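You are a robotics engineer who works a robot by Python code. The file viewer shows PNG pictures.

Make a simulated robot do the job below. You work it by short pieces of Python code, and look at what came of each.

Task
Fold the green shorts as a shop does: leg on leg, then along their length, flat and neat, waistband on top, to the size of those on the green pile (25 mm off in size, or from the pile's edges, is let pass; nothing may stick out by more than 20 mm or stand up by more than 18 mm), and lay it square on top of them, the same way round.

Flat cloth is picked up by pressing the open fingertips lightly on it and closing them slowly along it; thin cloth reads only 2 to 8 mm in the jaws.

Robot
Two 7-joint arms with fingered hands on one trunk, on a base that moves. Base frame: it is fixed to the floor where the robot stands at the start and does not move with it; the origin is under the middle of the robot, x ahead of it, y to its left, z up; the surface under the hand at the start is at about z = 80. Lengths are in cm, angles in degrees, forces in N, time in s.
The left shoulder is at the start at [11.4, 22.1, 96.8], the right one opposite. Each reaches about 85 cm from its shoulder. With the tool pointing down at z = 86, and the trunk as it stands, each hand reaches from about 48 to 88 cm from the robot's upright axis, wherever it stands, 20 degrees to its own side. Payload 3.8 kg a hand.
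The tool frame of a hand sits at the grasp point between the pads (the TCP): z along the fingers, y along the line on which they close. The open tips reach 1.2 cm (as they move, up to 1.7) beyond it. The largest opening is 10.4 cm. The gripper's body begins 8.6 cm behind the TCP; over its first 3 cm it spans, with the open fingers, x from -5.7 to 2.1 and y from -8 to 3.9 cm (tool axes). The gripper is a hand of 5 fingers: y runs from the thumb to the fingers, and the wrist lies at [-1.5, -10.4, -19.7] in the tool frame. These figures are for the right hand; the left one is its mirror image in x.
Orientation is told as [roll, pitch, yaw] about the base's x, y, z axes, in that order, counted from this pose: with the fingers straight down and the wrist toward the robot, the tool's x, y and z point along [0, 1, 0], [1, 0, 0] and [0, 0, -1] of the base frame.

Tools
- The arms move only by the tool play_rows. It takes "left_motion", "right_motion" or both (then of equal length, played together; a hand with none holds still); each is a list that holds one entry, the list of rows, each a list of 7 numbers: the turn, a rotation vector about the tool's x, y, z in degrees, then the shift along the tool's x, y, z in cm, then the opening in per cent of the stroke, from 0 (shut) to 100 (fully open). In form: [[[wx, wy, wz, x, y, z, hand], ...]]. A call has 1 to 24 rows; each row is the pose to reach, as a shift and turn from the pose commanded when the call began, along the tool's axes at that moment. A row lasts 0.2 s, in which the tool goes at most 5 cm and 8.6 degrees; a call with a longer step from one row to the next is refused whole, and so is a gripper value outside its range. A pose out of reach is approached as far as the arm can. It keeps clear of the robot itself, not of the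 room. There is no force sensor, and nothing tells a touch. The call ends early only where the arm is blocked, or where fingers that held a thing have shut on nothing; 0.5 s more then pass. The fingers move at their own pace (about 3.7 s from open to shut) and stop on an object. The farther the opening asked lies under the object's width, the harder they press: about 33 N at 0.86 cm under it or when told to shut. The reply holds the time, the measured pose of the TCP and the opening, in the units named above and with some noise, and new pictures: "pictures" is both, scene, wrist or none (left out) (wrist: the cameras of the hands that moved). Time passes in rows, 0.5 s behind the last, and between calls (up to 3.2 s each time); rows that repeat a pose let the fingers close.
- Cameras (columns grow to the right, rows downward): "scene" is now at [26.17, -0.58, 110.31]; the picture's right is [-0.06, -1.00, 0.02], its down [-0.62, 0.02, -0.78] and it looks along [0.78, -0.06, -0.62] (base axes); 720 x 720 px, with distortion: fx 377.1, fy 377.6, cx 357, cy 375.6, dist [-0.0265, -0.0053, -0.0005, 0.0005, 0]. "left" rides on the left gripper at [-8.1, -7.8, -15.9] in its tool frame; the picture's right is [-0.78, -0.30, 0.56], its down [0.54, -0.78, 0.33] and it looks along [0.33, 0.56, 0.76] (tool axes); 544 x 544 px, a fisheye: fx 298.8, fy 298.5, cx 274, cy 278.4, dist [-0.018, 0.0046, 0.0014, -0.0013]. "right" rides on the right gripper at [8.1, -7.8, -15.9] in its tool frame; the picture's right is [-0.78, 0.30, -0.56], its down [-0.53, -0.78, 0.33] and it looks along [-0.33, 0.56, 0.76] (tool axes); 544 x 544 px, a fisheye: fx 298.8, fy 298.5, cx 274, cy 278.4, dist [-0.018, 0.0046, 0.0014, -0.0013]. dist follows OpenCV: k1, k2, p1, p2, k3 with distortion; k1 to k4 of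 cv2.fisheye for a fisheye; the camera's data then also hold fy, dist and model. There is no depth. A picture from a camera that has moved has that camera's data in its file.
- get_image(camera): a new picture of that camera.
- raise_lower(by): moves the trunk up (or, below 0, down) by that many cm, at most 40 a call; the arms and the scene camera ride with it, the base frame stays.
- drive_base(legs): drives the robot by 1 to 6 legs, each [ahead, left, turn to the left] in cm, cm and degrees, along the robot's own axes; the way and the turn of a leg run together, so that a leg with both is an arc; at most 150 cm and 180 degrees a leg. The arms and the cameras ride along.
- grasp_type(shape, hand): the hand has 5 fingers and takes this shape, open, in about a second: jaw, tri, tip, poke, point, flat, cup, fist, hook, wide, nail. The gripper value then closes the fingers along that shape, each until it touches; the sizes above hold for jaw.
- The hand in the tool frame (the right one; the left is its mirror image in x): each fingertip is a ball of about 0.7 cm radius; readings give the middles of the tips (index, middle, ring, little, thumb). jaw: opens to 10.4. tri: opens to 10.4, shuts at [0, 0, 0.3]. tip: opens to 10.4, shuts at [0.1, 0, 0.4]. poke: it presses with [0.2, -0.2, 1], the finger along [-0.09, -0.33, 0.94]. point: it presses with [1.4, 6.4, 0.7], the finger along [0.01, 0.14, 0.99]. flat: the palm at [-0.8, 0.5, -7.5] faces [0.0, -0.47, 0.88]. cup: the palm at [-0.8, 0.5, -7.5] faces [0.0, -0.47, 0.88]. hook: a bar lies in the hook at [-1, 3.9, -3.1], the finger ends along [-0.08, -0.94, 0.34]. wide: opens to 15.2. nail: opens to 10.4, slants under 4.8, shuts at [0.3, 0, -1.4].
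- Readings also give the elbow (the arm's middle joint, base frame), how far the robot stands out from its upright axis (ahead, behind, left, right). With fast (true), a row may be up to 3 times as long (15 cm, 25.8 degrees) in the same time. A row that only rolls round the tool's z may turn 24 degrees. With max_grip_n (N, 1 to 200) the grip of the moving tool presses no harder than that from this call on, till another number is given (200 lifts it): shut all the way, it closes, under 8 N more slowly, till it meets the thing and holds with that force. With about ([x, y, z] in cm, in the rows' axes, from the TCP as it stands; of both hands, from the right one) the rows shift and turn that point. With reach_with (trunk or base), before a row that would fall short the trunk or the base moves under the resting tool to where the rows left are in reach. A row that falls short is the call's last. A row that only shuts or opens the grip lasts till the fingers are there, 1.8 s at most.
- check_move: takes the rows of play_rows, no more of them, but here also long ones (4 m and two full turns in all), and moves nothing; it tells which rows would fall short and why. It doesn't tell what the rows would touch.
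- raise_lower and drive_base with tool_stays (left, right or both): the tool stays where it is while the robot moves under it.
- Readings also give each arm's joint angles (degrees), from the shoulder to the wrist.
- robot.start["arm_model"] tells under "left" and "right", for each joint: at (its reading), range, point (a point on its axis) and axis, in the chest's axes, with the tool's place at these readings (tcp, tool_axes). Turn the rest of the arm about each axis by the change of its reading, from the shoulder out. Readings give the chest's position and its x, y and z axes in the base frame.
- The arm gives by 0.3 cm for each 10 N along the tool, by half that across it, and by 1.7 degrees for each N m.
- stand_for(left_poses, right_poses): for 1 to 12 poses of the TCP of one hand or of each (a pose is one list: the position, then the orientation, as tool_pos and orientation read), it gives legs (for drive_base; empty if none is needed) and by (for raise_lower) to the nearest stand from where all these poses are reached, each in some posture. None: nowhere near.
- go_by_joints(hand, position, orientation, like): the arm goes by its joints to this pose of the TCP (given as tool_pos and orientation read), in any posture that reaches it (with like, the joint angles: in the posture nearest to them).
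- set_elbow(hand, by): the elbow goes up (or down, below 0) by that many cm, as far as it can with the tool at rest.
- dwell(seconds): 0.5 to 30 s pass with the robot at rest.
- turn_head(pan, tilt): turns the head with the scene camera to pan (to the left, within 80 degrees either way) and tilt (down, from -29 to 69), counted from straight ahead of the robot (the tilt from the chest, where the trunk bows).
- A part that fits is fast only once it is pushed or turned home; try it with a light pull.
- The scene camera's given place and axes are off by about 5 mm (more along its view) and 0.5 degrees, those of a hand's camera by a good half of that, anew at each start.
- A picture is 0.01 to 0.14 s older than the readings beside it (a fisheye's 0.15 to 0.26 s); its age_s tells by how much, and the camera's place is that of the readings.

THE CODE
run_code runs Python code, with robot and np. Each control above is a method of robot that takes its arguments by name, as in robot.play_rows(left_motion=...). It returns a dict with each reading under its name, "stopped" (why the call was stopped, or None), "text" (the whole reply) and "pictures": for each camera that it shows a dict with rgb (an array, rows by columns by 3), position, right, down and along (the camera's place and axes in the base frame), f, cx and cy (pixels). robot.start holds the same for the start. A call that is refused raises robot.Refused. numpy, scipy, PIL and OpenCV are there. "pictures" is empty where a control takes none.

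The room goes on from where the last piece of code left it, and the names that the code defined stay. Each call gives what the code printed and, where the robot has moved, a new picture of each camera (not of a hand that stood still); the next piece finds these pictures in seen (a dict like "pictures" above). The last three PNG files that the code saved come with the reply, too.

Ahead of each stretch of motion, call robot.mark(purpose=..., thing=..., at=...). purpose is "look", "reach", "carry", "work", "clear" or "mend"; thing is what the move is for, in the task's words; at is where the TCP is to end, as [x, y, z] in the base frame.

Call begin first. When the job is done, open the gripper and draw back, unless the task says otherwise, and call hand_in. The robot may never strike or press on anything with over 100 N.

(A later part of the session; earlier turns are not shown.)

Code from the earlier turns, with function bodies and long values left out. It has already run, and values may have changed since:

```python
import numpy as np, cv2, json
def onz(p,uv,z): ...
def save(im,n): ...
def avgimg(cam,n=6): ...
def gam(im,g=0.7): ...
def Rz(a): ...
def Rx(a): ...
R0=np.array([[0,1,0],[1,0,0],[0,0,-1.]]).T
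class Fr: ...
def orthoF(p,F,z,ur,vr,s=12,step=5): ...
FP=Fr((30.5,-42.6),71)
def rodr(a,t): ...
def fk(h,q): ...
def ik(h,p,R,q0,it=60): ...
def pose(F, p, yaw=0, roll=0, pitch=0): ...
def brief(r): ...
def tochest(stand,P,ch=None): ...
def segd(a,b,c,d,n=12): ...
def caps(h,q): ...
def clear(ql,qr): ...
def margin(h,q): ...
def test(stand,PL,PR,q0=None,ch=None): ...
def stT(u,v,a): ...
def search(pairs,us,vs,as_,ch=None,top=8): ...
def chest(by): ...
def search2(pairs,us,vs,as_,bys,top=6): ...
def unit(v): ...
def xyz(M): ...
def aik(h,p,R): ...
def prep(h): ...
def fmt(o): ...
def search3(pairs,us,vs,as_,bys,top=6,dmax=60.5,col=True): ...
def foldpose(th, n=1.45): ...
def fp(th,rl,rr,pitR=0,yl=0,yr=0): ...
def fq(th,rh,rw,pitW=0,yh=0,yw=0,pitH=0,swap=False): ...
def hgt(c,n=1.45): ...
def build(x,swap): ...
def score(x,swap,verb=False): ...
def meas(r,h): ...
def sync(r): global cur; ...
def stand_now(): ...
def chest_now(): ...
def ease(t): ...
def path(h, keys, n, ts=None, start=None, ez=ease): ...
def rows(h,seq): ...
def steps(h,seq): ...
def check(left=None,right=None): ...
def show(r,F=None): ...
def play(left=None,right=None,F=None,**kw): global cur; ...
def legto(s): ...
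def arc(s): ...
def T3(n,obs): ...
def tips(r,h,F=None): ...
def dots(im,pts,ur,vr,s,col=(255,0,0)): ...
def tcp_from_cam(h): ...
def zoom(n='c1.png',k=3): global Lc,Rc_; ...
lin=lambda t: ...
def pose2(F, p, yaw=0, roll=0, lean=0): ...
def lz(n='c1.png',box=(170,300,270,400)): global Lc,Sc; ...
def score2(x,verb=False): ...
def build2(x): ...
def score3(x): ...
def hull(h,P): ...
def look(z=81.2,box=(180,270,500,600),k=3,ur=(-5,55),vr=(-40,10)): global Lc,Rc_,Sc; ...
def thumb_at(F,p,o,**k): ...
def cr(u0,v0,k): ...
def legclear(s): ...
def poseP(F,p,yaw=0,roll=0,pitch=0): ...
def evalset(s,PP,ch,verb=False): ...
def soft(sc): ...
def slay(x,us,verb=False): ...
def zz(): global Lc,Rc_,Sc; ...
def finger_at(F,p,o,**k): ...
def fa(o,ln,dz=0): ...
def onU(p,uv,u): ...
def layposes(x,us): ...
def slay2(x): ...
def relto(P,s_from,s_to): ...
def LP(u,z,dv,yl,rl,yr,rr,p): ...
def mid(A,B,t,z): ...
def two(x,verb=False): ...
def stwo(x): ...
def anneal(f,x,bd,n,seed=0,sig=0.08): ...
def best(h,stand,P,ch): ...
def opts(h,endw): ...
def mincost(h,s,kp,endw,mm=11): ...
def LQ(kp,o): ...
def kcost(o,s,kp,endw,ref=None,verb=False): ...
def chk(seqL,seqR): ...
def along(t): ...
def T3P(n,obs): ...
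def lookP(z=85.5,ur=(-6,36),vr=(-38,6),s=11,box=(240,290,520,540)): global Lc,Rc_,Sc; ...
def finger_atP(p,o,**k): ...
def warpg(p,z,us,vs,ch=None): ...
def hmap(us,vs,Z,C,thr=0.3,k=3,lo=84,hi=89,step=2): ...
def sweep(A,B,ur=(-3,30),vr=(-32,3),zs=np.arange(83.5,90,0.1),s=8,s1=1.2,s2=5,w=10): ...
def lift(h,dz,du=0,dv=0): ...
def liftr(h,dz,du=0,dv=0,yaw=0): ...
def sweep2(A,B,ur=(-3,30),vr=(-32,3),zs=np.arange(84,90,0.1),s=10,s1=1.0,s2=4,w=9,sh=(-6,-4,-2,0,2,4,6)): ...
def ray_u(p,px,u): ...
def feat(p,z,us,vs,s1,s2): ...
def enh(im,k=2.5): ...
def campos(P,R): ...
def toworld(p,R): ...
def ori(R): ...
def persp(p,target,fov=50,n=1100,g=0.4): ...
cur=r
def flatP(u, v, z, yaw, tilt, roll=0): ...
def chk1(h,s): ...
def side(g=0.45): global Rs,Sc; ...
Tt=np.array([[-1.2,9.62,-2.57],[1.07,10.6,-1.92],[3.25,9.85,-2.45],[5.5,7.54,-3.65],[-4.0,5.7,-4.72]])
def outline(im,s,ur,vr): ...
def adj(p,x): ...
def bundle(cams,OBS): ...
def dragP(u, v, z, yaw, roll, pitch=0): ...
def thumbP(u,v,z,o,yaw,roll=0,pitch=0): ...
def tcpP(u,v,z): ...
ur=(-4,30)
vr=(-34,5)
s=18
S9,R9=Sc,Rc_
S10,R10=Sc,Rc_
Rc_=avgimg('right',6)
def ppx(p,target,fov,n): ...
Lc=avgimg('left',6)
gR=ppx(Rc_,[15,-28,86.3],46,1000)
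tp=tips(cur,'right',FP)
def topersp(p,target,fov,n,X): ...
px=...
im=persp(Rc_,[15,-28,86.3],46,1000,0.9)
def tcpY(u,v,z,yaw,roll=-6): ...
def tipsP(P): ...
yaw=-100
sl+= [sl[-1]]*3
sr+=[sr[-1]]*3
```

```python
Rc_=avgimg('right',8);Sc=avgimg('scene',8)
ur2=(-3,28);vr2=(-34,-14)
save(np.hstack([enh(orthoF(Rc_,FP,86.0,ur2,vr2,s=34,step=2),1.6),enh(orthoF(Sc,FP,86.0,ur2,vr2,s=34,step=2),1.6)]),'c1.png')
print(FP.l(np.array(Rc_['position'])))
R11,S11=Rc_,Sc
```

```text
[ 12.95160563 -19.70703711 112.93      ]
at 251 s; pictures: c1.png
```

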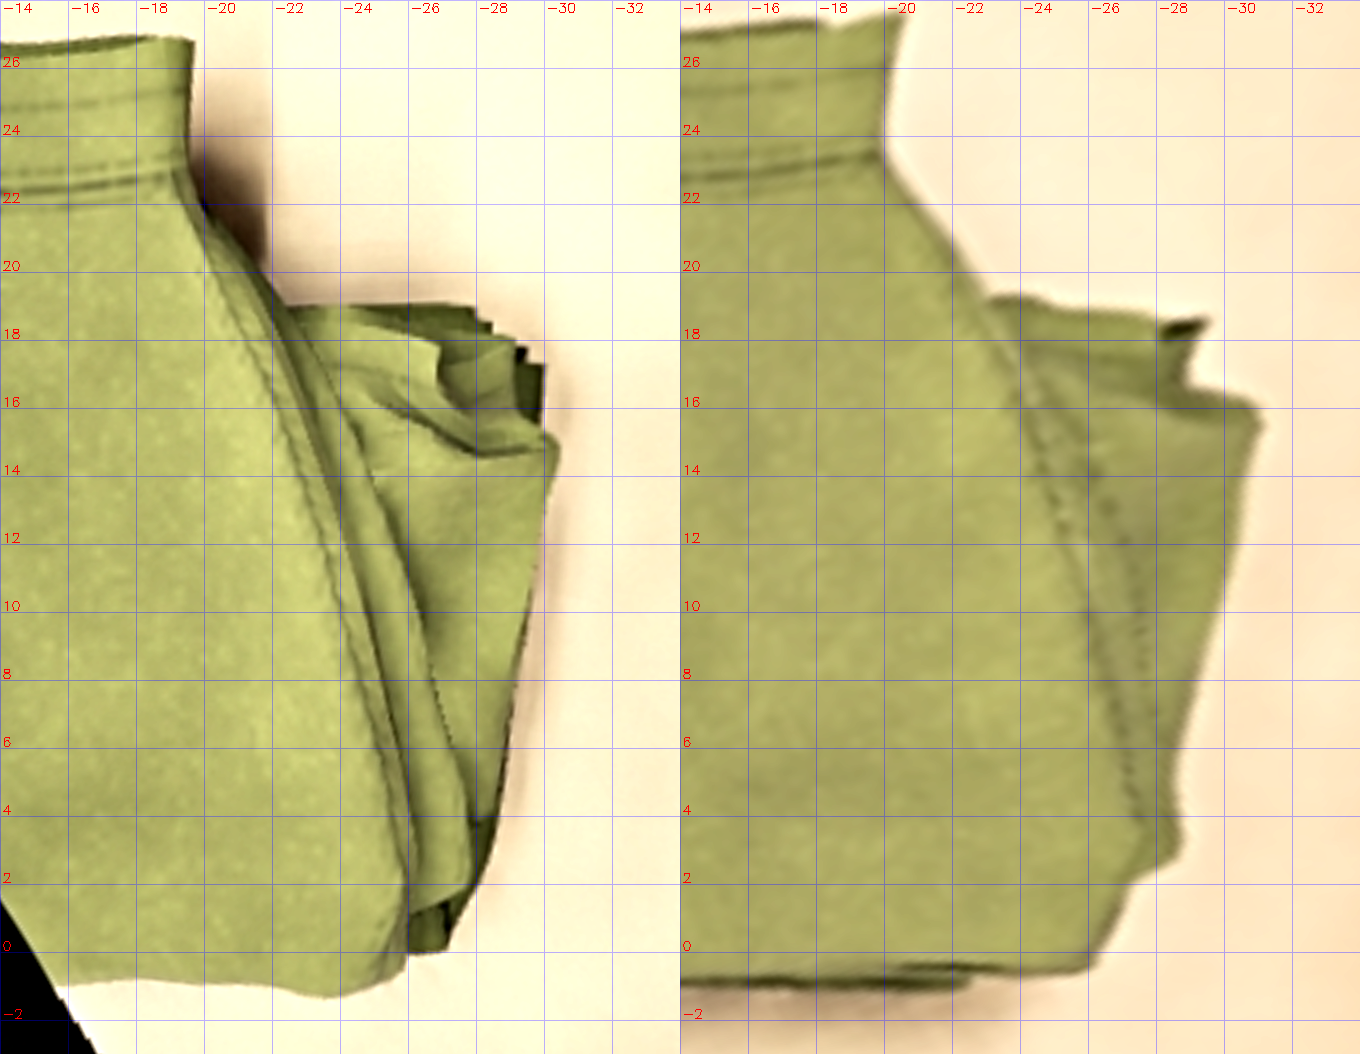

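```python
Rlow=[c.cell_contents for c in gR.__closure__ if isinstance(c.cell_contents,dict)][0]
print(FP.l(np.array(Rlow['position'])))
tg=[16.5,-27.5,86.3]
a=enh(persp(Rlow,tg,28,900,0.9),1.6);b=enh(persp(R11,tg,19,900,0.9),1.6)
save(np.hstack([a,b]),'c1.png')
save(np.hstack([enh(persp(R10,tg,28,900,0.9),1.6),enh(persp(R9,tg,28,900,0.9),1.6)]),'c2.png')
save(enh(persp(S11,tg,9,900,0.9),1.6),'c3.png')
```

```text
[ 10.69349902 -17.44919422 101.53      ]
at 251 s; pictures: c1.png, c2.png, c3.png
```

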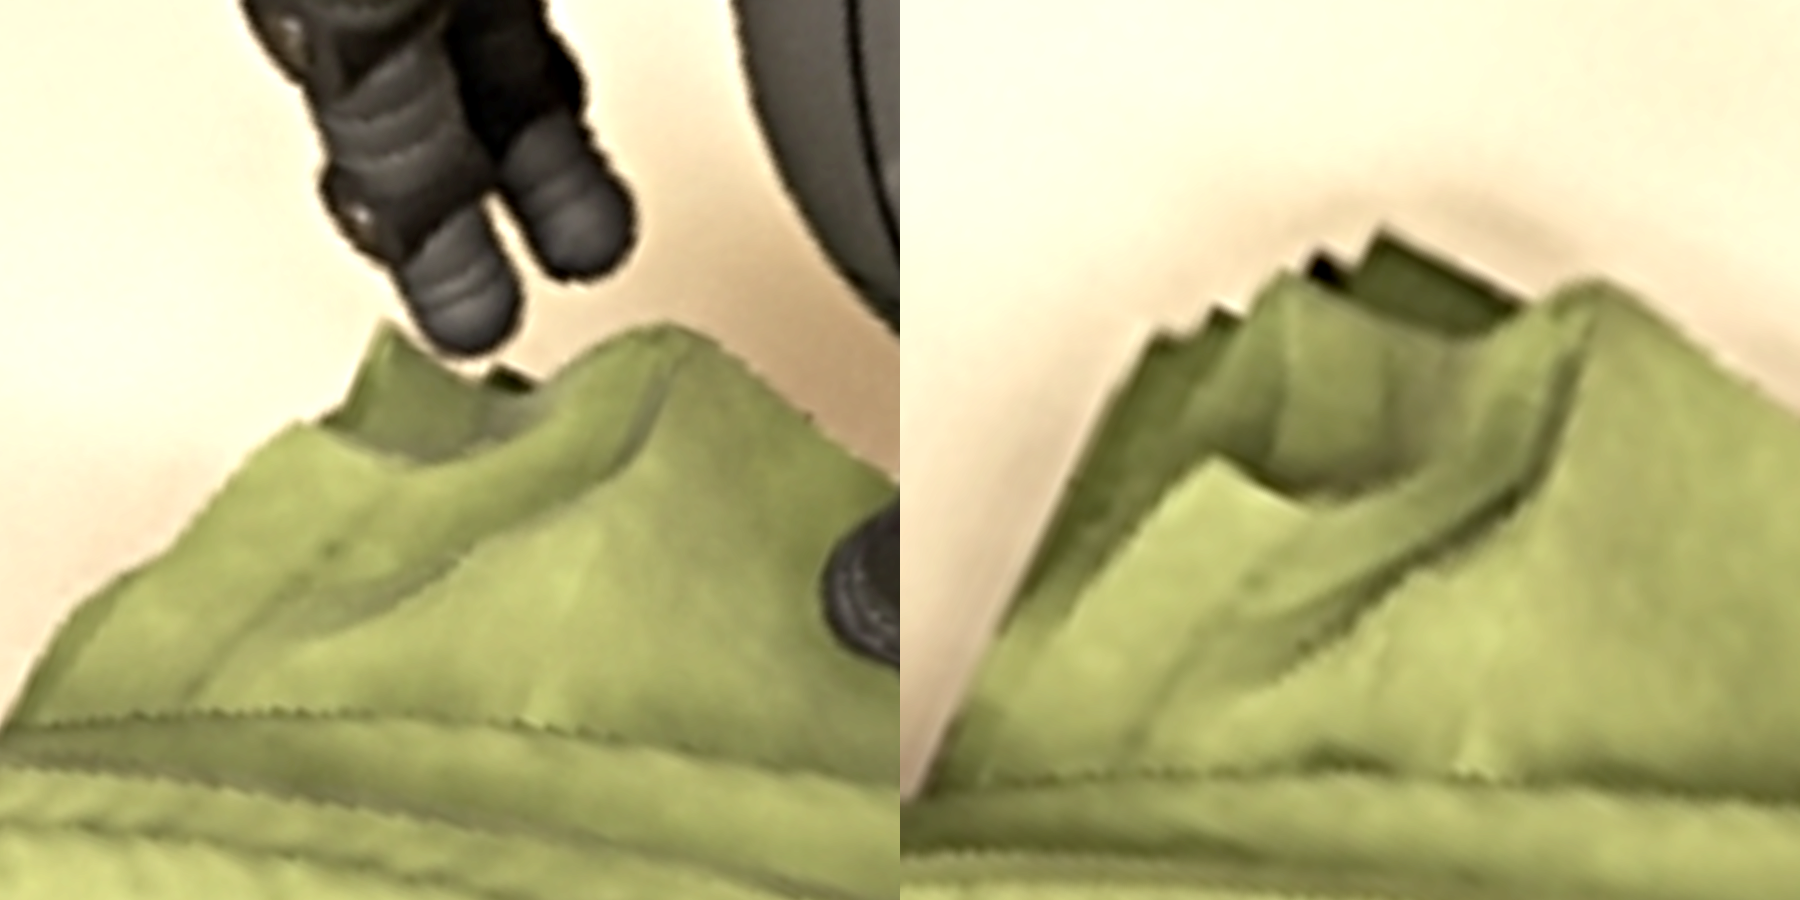

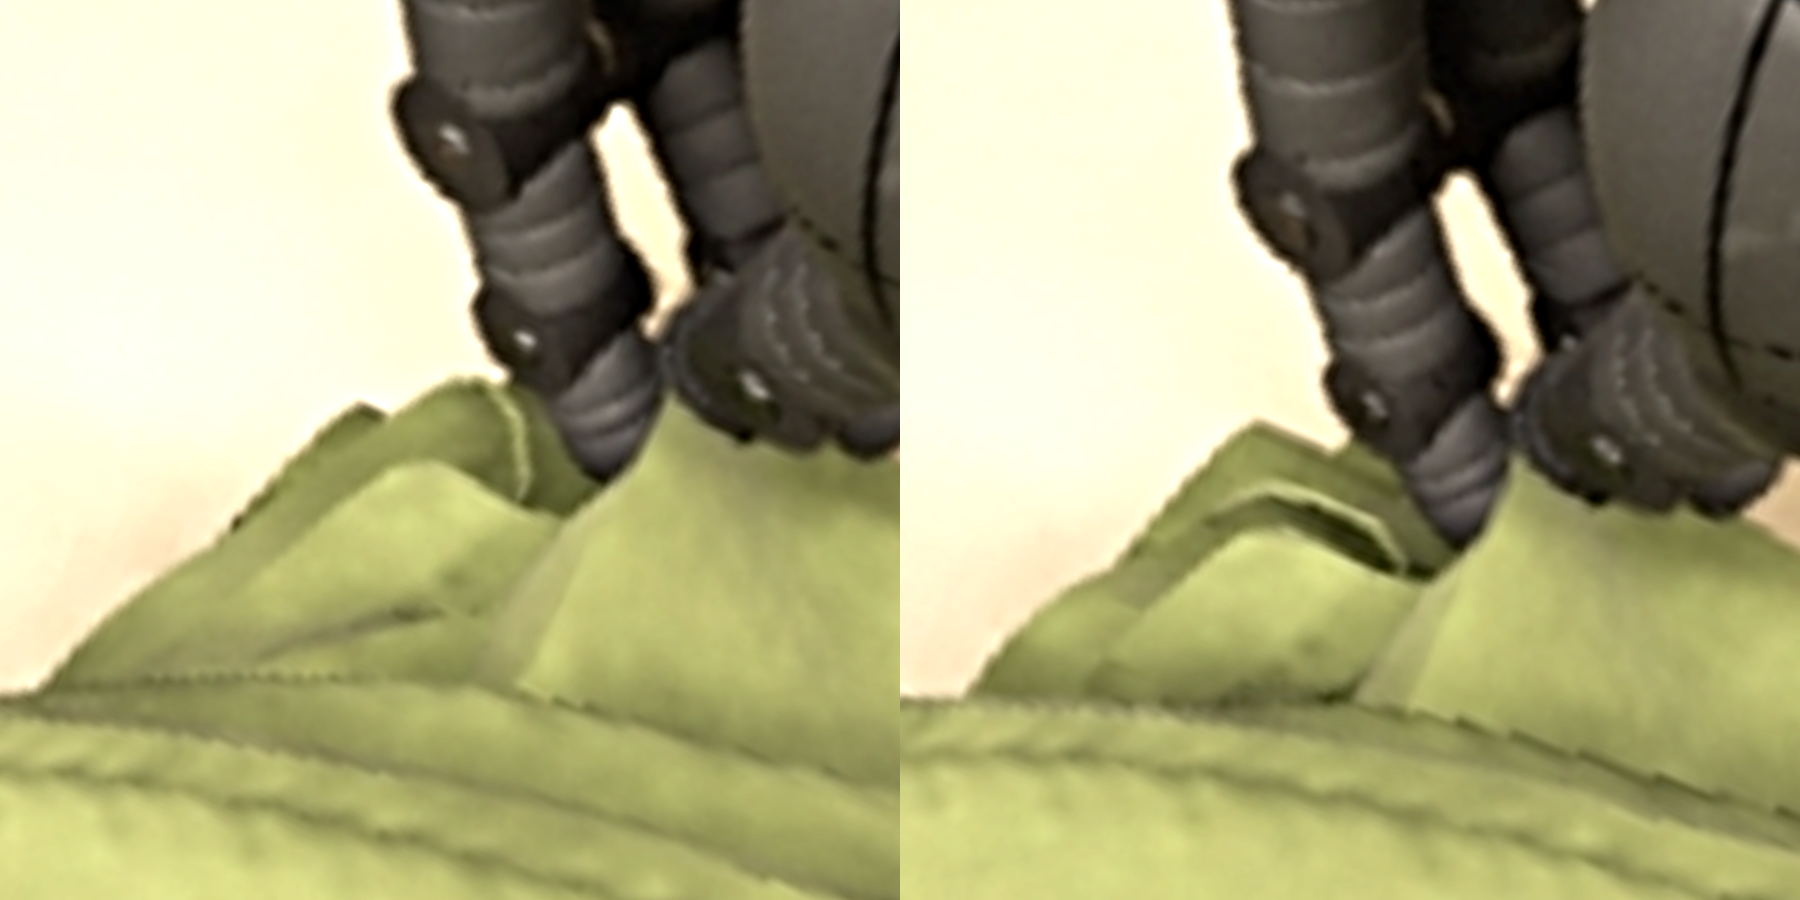

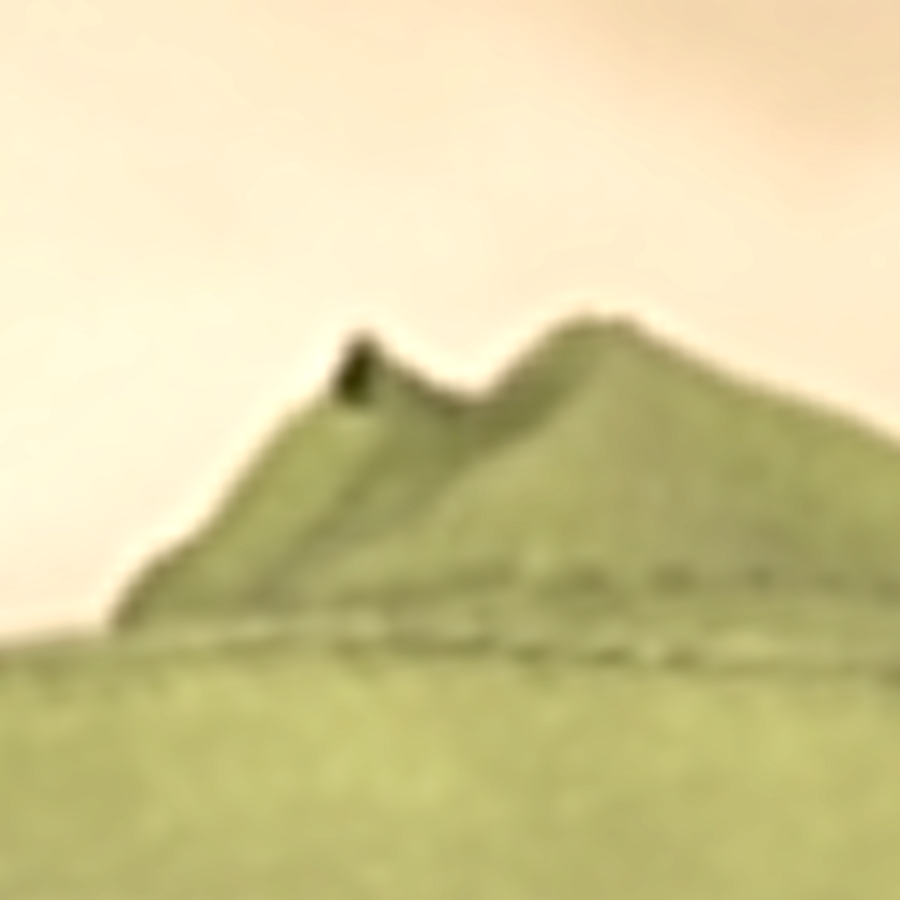

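```python
ga=ppx(Rlow,tg,28,900);gb=ppx(R11,tg,19,900);gs=ppx(S11,tg,9,900)
for nm,A_,B_,S_ in [('crest',(300,422),(315,456),(325,400)),('corner',(387,322),(385,270),(365,335)),('ridge',(665,324),(698,279),(605,317)),('spot',(332,548),(353,580),None),('pile A',(497,366),(484,230),None),('valley',(430,463),(420,508),None),('bend',(612,467),(632,487),None)]:
    T3P(nm,[(Rlow,ga(*A_)),(R11,gb(*B_))])
    if S_: T3P(nm+' +S',[(Rlow,ga(*A_)),(R11,gb(*B_)),(S11,gs(*S_))])
    print('   at z85.5/86/86.5/87',[FP.l(onz(R11,gb(*B_),z)).ravel().round(1)[:2].tolist() for z in (84.5,85.5,86,86.5,87)])
```

```text
crest [ 17.67 -26.61  87.02] [0.07, 0.07]
crest +S [ 17.62 -26.45  87.45] [0.15, 0.12, 0.16]
   at z85.5/86/86.5/87 [[18.1, -27.3], [17.9, -27.1], [17.8, -26.9], [17.7, -26.8], [17.6, -26.7]]
corner [ 18.14 -29.13  85.83] [0.12, 0.12]
corner +S [ 18.06 -28.85  86.45] [0.22, 0.19, 0.23]
   at z85.5/86/86.5/87 [[18.3, -29.7], [18.1, -29.3], [18.0, -29.1], [17.9, -29.0], [17.8, -28.8]]
ridge [ 15.03 -30.12  86.58] [0.2, 0.2]
ridge +S [ 15.07 -29.84  87.05] [0.18, 0.3, 0.22]
   at z85.5/86/86.5/87 [[15.0, -31.0], [14.9, -30.6], [14.9, -30.4], [14.9, -30.2], [14.8, -30.0]]
spot [ 16.82 -25.76  86.43] [0.03, 0.03]
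   at z85.5/86/86.5/87 [[17.1, -26.2], [16.9, -26.0], [16.9, -25.9], [16.8, -25.8], [16.7, -25.6]]
pile A [ 17.71 -30.98  83.37] [0.07, 0.07]
   at z85.5/86/86.5/87 [[17.5, -30.6], [17.3, -30.2], [17.2, -30.0], [17.2, -29.8], [17.1, -29.6]]
valley [ 16.31 -26.61  87.2 ] [0.09, 0.09]
   at z85.5/86/86.5/87 [[16.8, -27.3], [16.6, -27.0], [16.6, -26.9], [16.5, -26.7], [16.4, -26.6]]
bend [ 14.62 -27.63  87.1 ] [0.07, 0.07]
   at z85.5/86/86.5/87 [[14.7, -28.5], [14.7, -28.2], [14.6, -28.0], [14.6, -27.8], [14.6, -27.7]]
at 251 s; pictures: none, as the robot has not moved
```

```python
sl=path('left',[(flatP(3.8,-4.2,89.3,-100,12),100.),(flatP(4.6,-13,90.3,-96,12),100.),(flatP(5.2,-21.5,89,-92,11),100.),(flatP(5.3,-23.3,85.6,-91,10),100.),(flatP(5.4,-25.6,84.8,-90,10),100.)],20,ts=[.17,.37,.58,.78,1])
sl+=[sl[-1]]*3
print(chk1('left',sl))
robot.mark(purpose='work',thing='green shorts',at=[float(x) for x in sl[-1][0]])
play(sl,None,F=FP,pictures='none')
print(tips(cur,'left',FP))
lookP(z=86.2)
save(persp(Lc,[10,-26,86.3],70,1100,0.6),'c3.png')
```

```text
['every row is in reach']
t 256.4 stopped None base [-4.26, -43.2, 31.4] chest [-5.03, -43.39, 121.29]
left F [  4.08 -16.21  80.89] err [-0.25 -0.1   1.19] rot err [-3.5 -0.1 -0.1] w 9.58 q [49.6, -3.7, -84.0, 72.4, 5.0, -35.2, 48.1]
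right F [ 14.41 -31.91  98.03] err [0.01 0.09 0.03] rot err [0.1 0.1 0.1] w 7.29 q [93.4, 59.8, -93.8, 86.2, -110.0, 52.7, -156.0]
["left joints allow a turn about the tool's z of: [20.0, -30.0]"]
[[ 2.800e+00 -2.424e+01  8.673e+01]
 [ 5.130e+00 -2.532e+01  8.665e+01]
 [ 7.320e+00 -2.444e+01  8.679e+01]
 [ 9.600e+00 -2.181e+01  8.701e+01]
 [ 1.000e-02 -1.983e+01  8.730e+01]]
at 256 s; pictures: scene, left, c1.png, c2.png, c3.png
```

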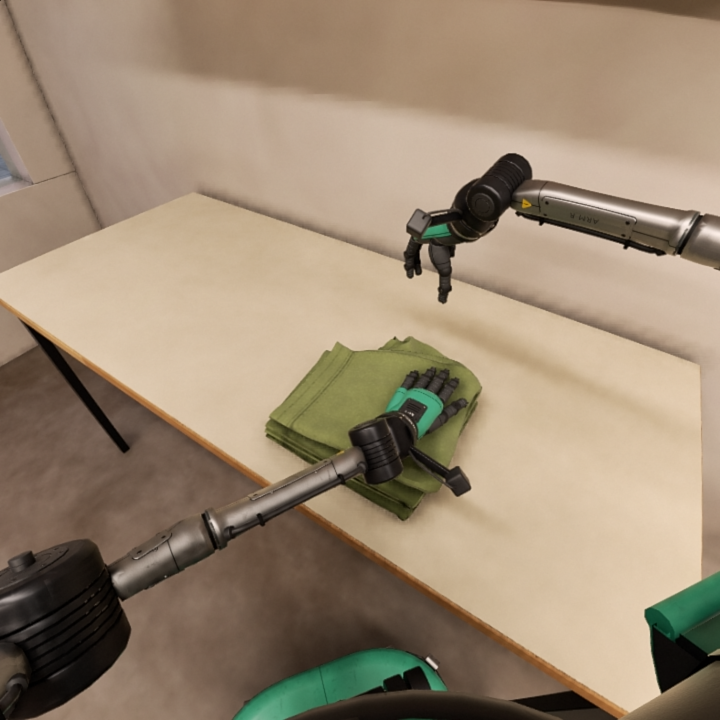

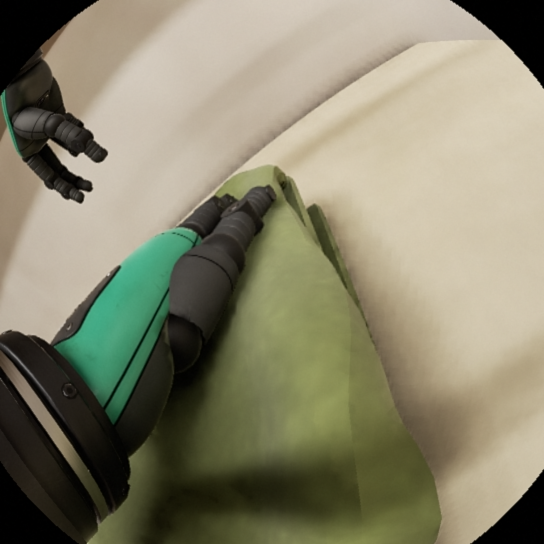

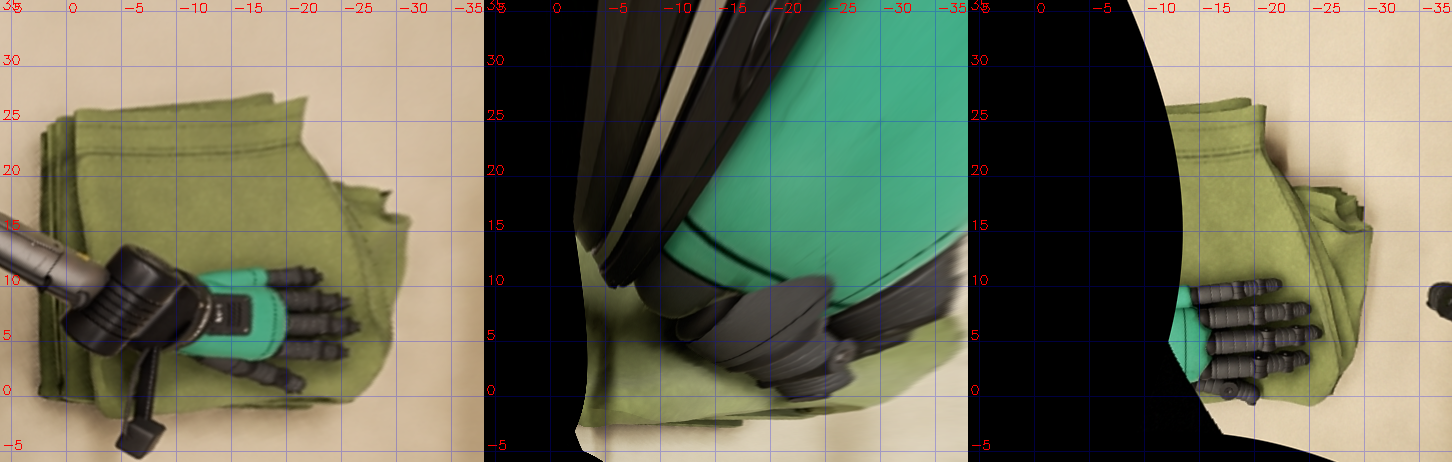

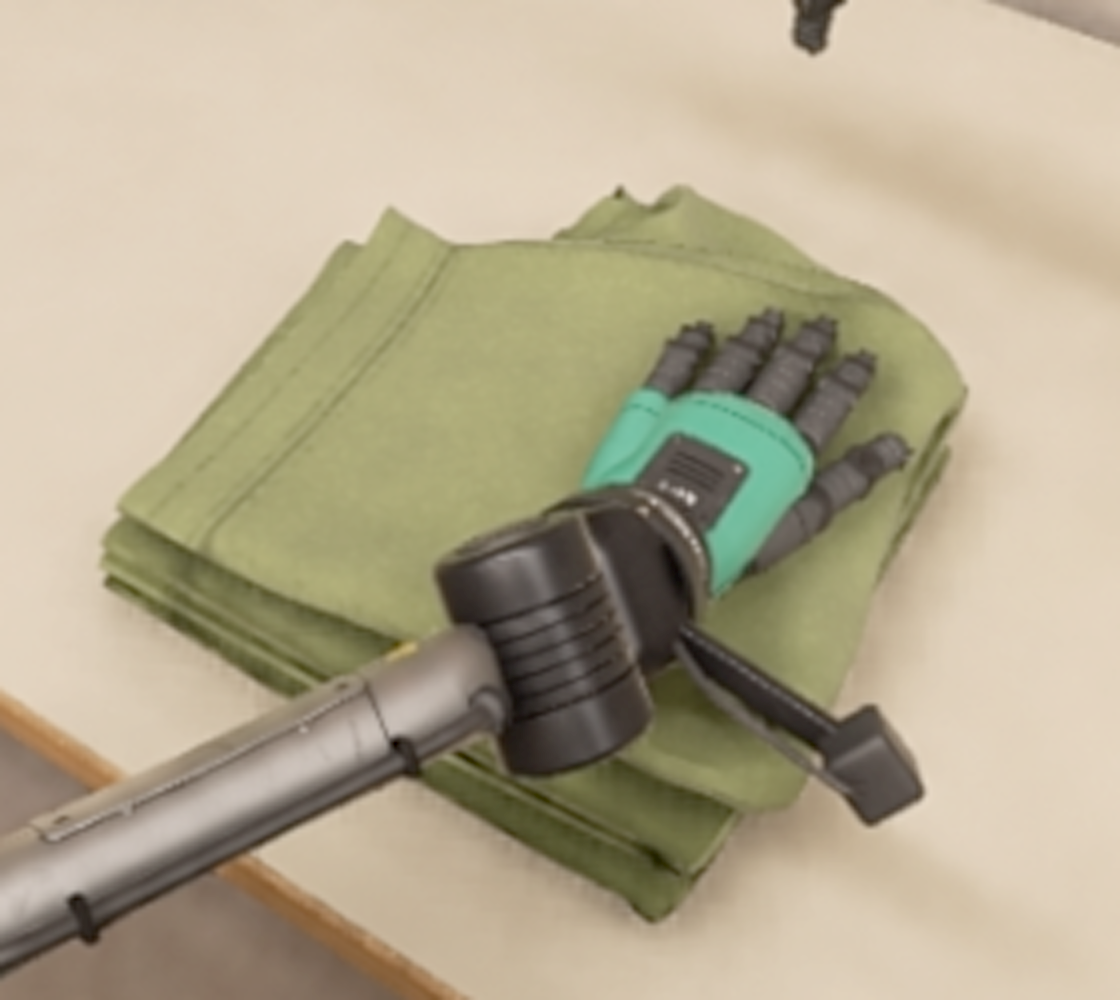

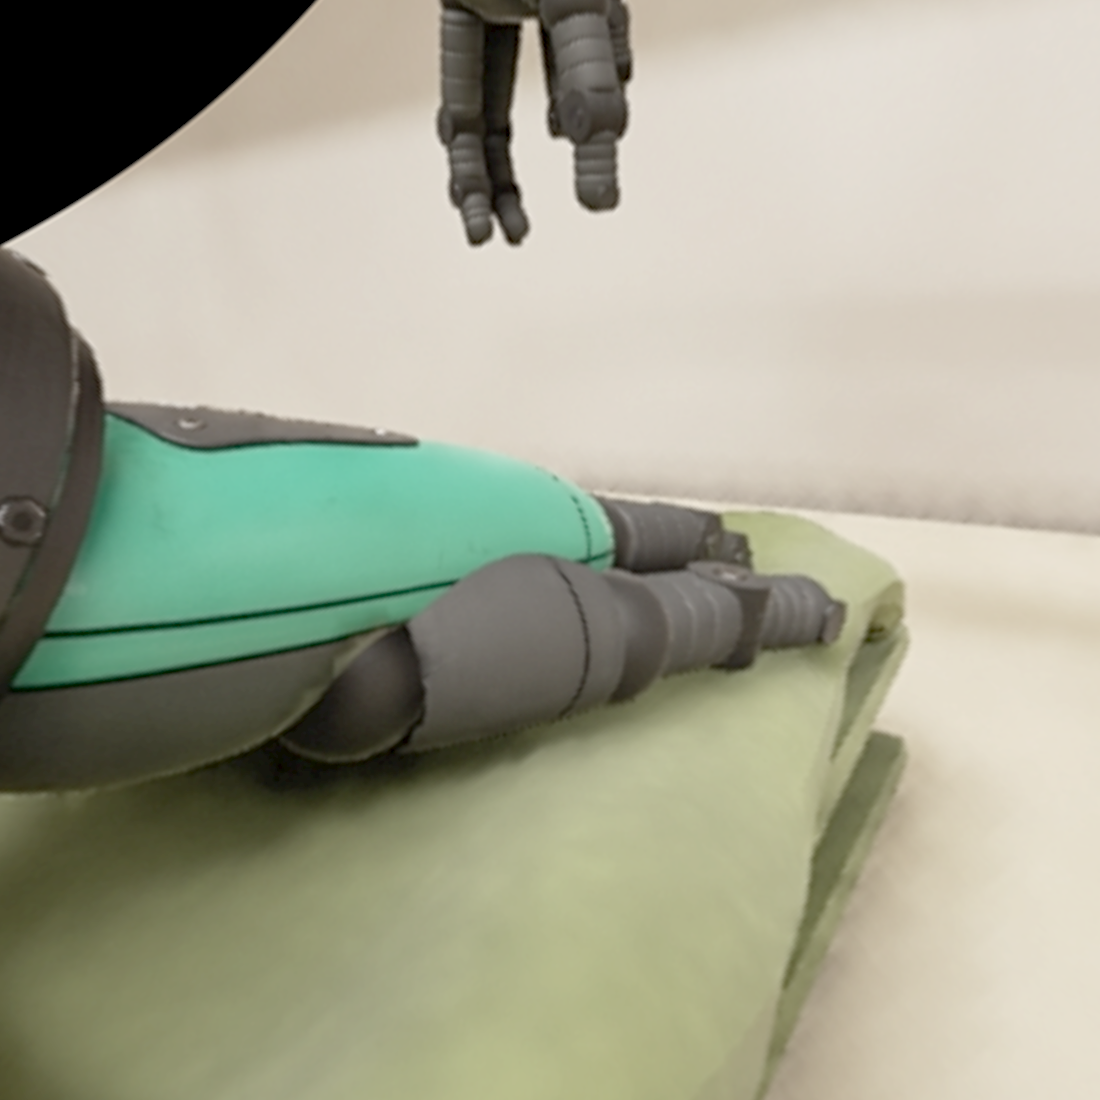

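```python
Sc=avgimg('scene',8);Rc_=avgimg('right',6);Lc=avgimg('left',4)
save(np.hstack([outline(orthoF(q,FP,86.0,ur,vr,s=s),s,ur,vr) for q in (S11,Sc)]),'c1.png')
save(np.hstack([enh(orthoF(R11,FP,86.0,ur2,vr2,s=34,step=2),1.6),enh(orthoF(Rc_,FP,86.0,ur2,vr2,s=34,step=2),1.6)]),'c2.png')
save(enh(persp(Sc,[13,-1,85.5],36,1200,0.7),1.5),'c3.png')
S12,R12,L12=Sc,Rc_,Lc
```

```text
at 256 s; pictures: c1.png, c2.png, c3.png
```

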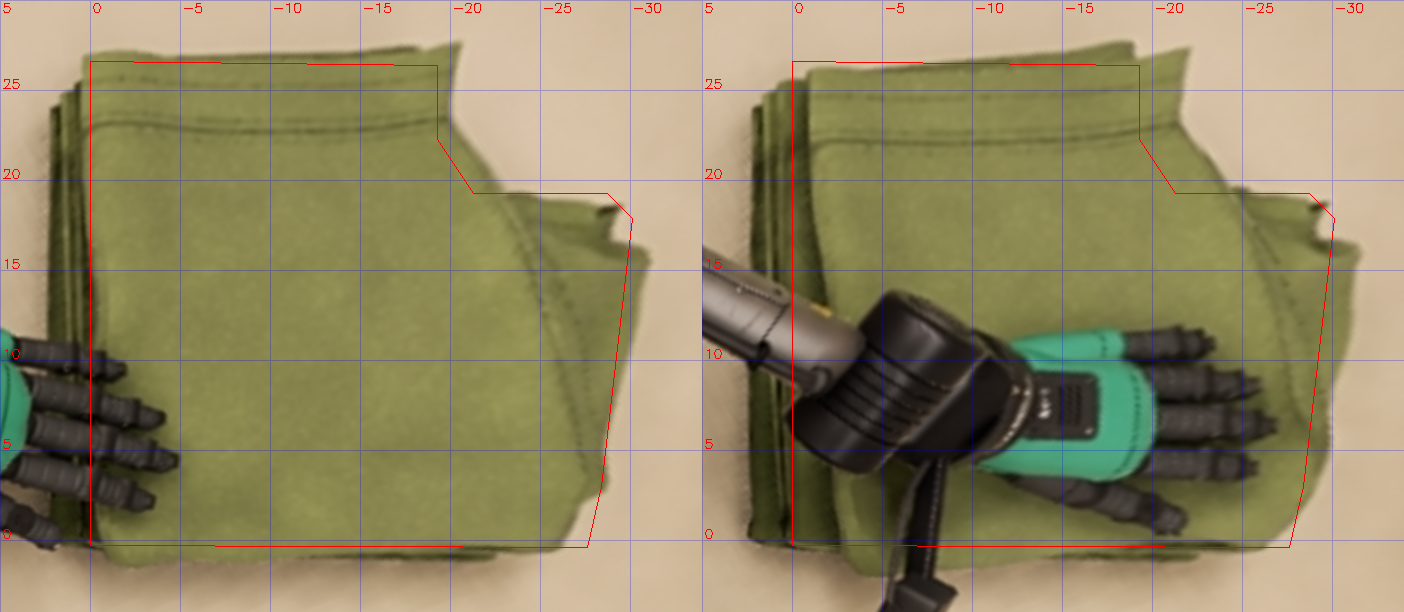

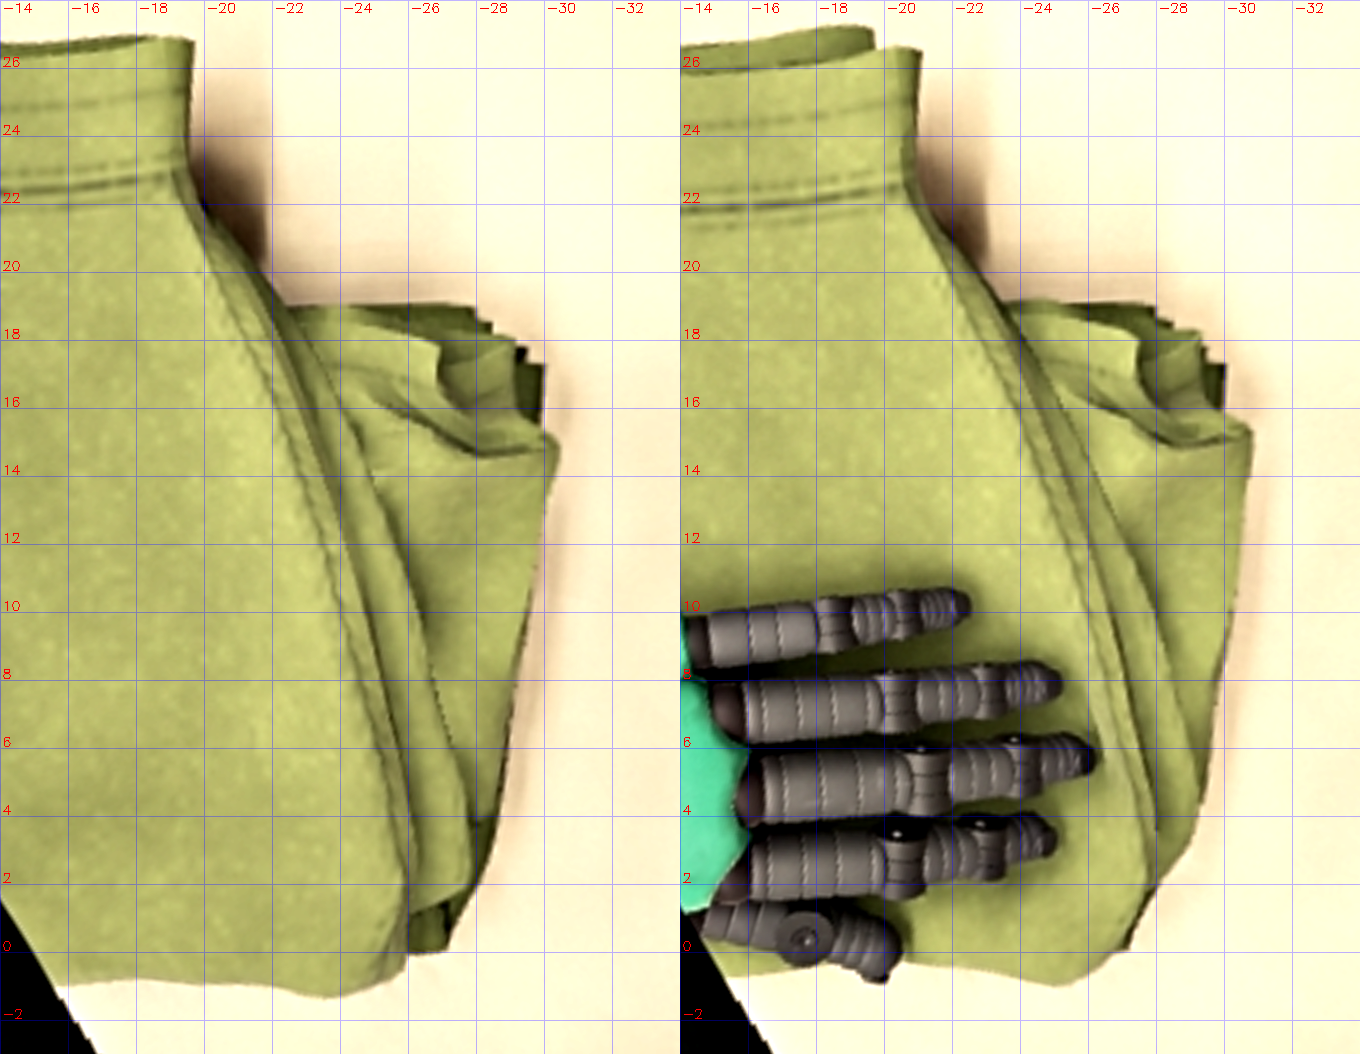

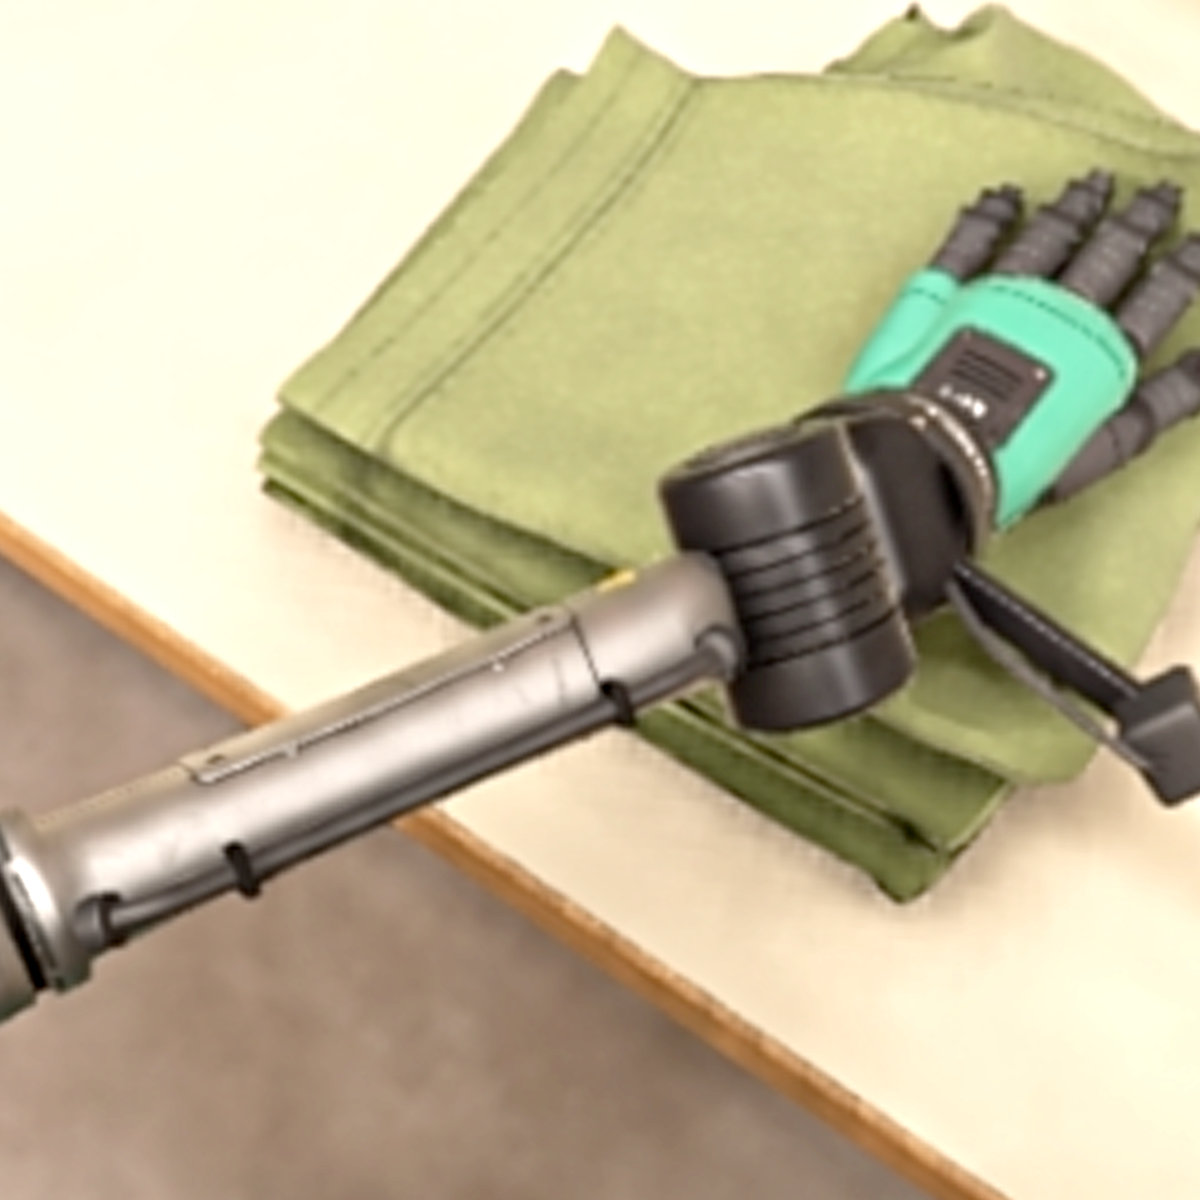

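```python
sl=path('left',[(flatP(5.5,-23.9,84.9,-90,10),100.)],7)
print(chk1('left',sl))
robot.mark(purpose='mend',thing='green shorts',at=[float(x) for x in sl[-1][0]])
play(sl,None,F=FP,pictures='none')
print(tips(cur,'left',FP))
Sc=avgimg('scene',8);Rc_=avgimg('right',6);Lc=avgimg('left',4)
save(np.hstack([outline(orthoF(q,FP,86.0,ur,vr,s=s),s,ur,vr) for q in (S12,Sc)]),'c1.png')
save(np.hstack([enh(orthoF(R12,FP,86.0,ur2,vr2,s=34,step=2),1.6),enh(orthoF(Rc_,FP,86.0,ur2,vr2,s=34,step=2),1.6)]),'c2.png')
save(np.hstack([gam(cv2.resize(q['rgb'],None,fx=1.5,fy=1.5),0.7) for q in (L12,Lc)]),'c3.png')
```

```text
['every row is in reach']
t 258.3 stopped None base [-4.27, -43.2, 31.4] chest [-4.87, -43.46, 121.29]
left F [  4.15 -14.95  80.97] err [-0.28 -0.54  1.17] rot err [-2.5 -0.1 -0.4] w 9.58 q [49.4, -1.2, -84.2, 76.6, 6.2, -37.4, 47.3]
right F [ 14.4  -32.05  97.94] err [-0.   -0.05 -0.06] rot err [0.1 0.  0.1] w 7.29 q [93.4, 59.8, -93.8, 86.2, -110.0, 52.7, -156.0]
["left joints allow a turn about the tool's z of: [30.0, -40.0]"]
[[ 2.830e+00 -2.307e+01  8.667e+01]
 [ 5.040e+00 -2.426e+01  8.665e+01]
 [ 7.200e+00 -2.320e+01  8.666e+01]
 [ 9.620e+00 -2.077e+01  8.711e+01]
 [ 6.000e-02 -1.862e+01  8.732e+01]]
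at 259 s; pictures: scene, left, c1.png, c2.png, c3.png
```

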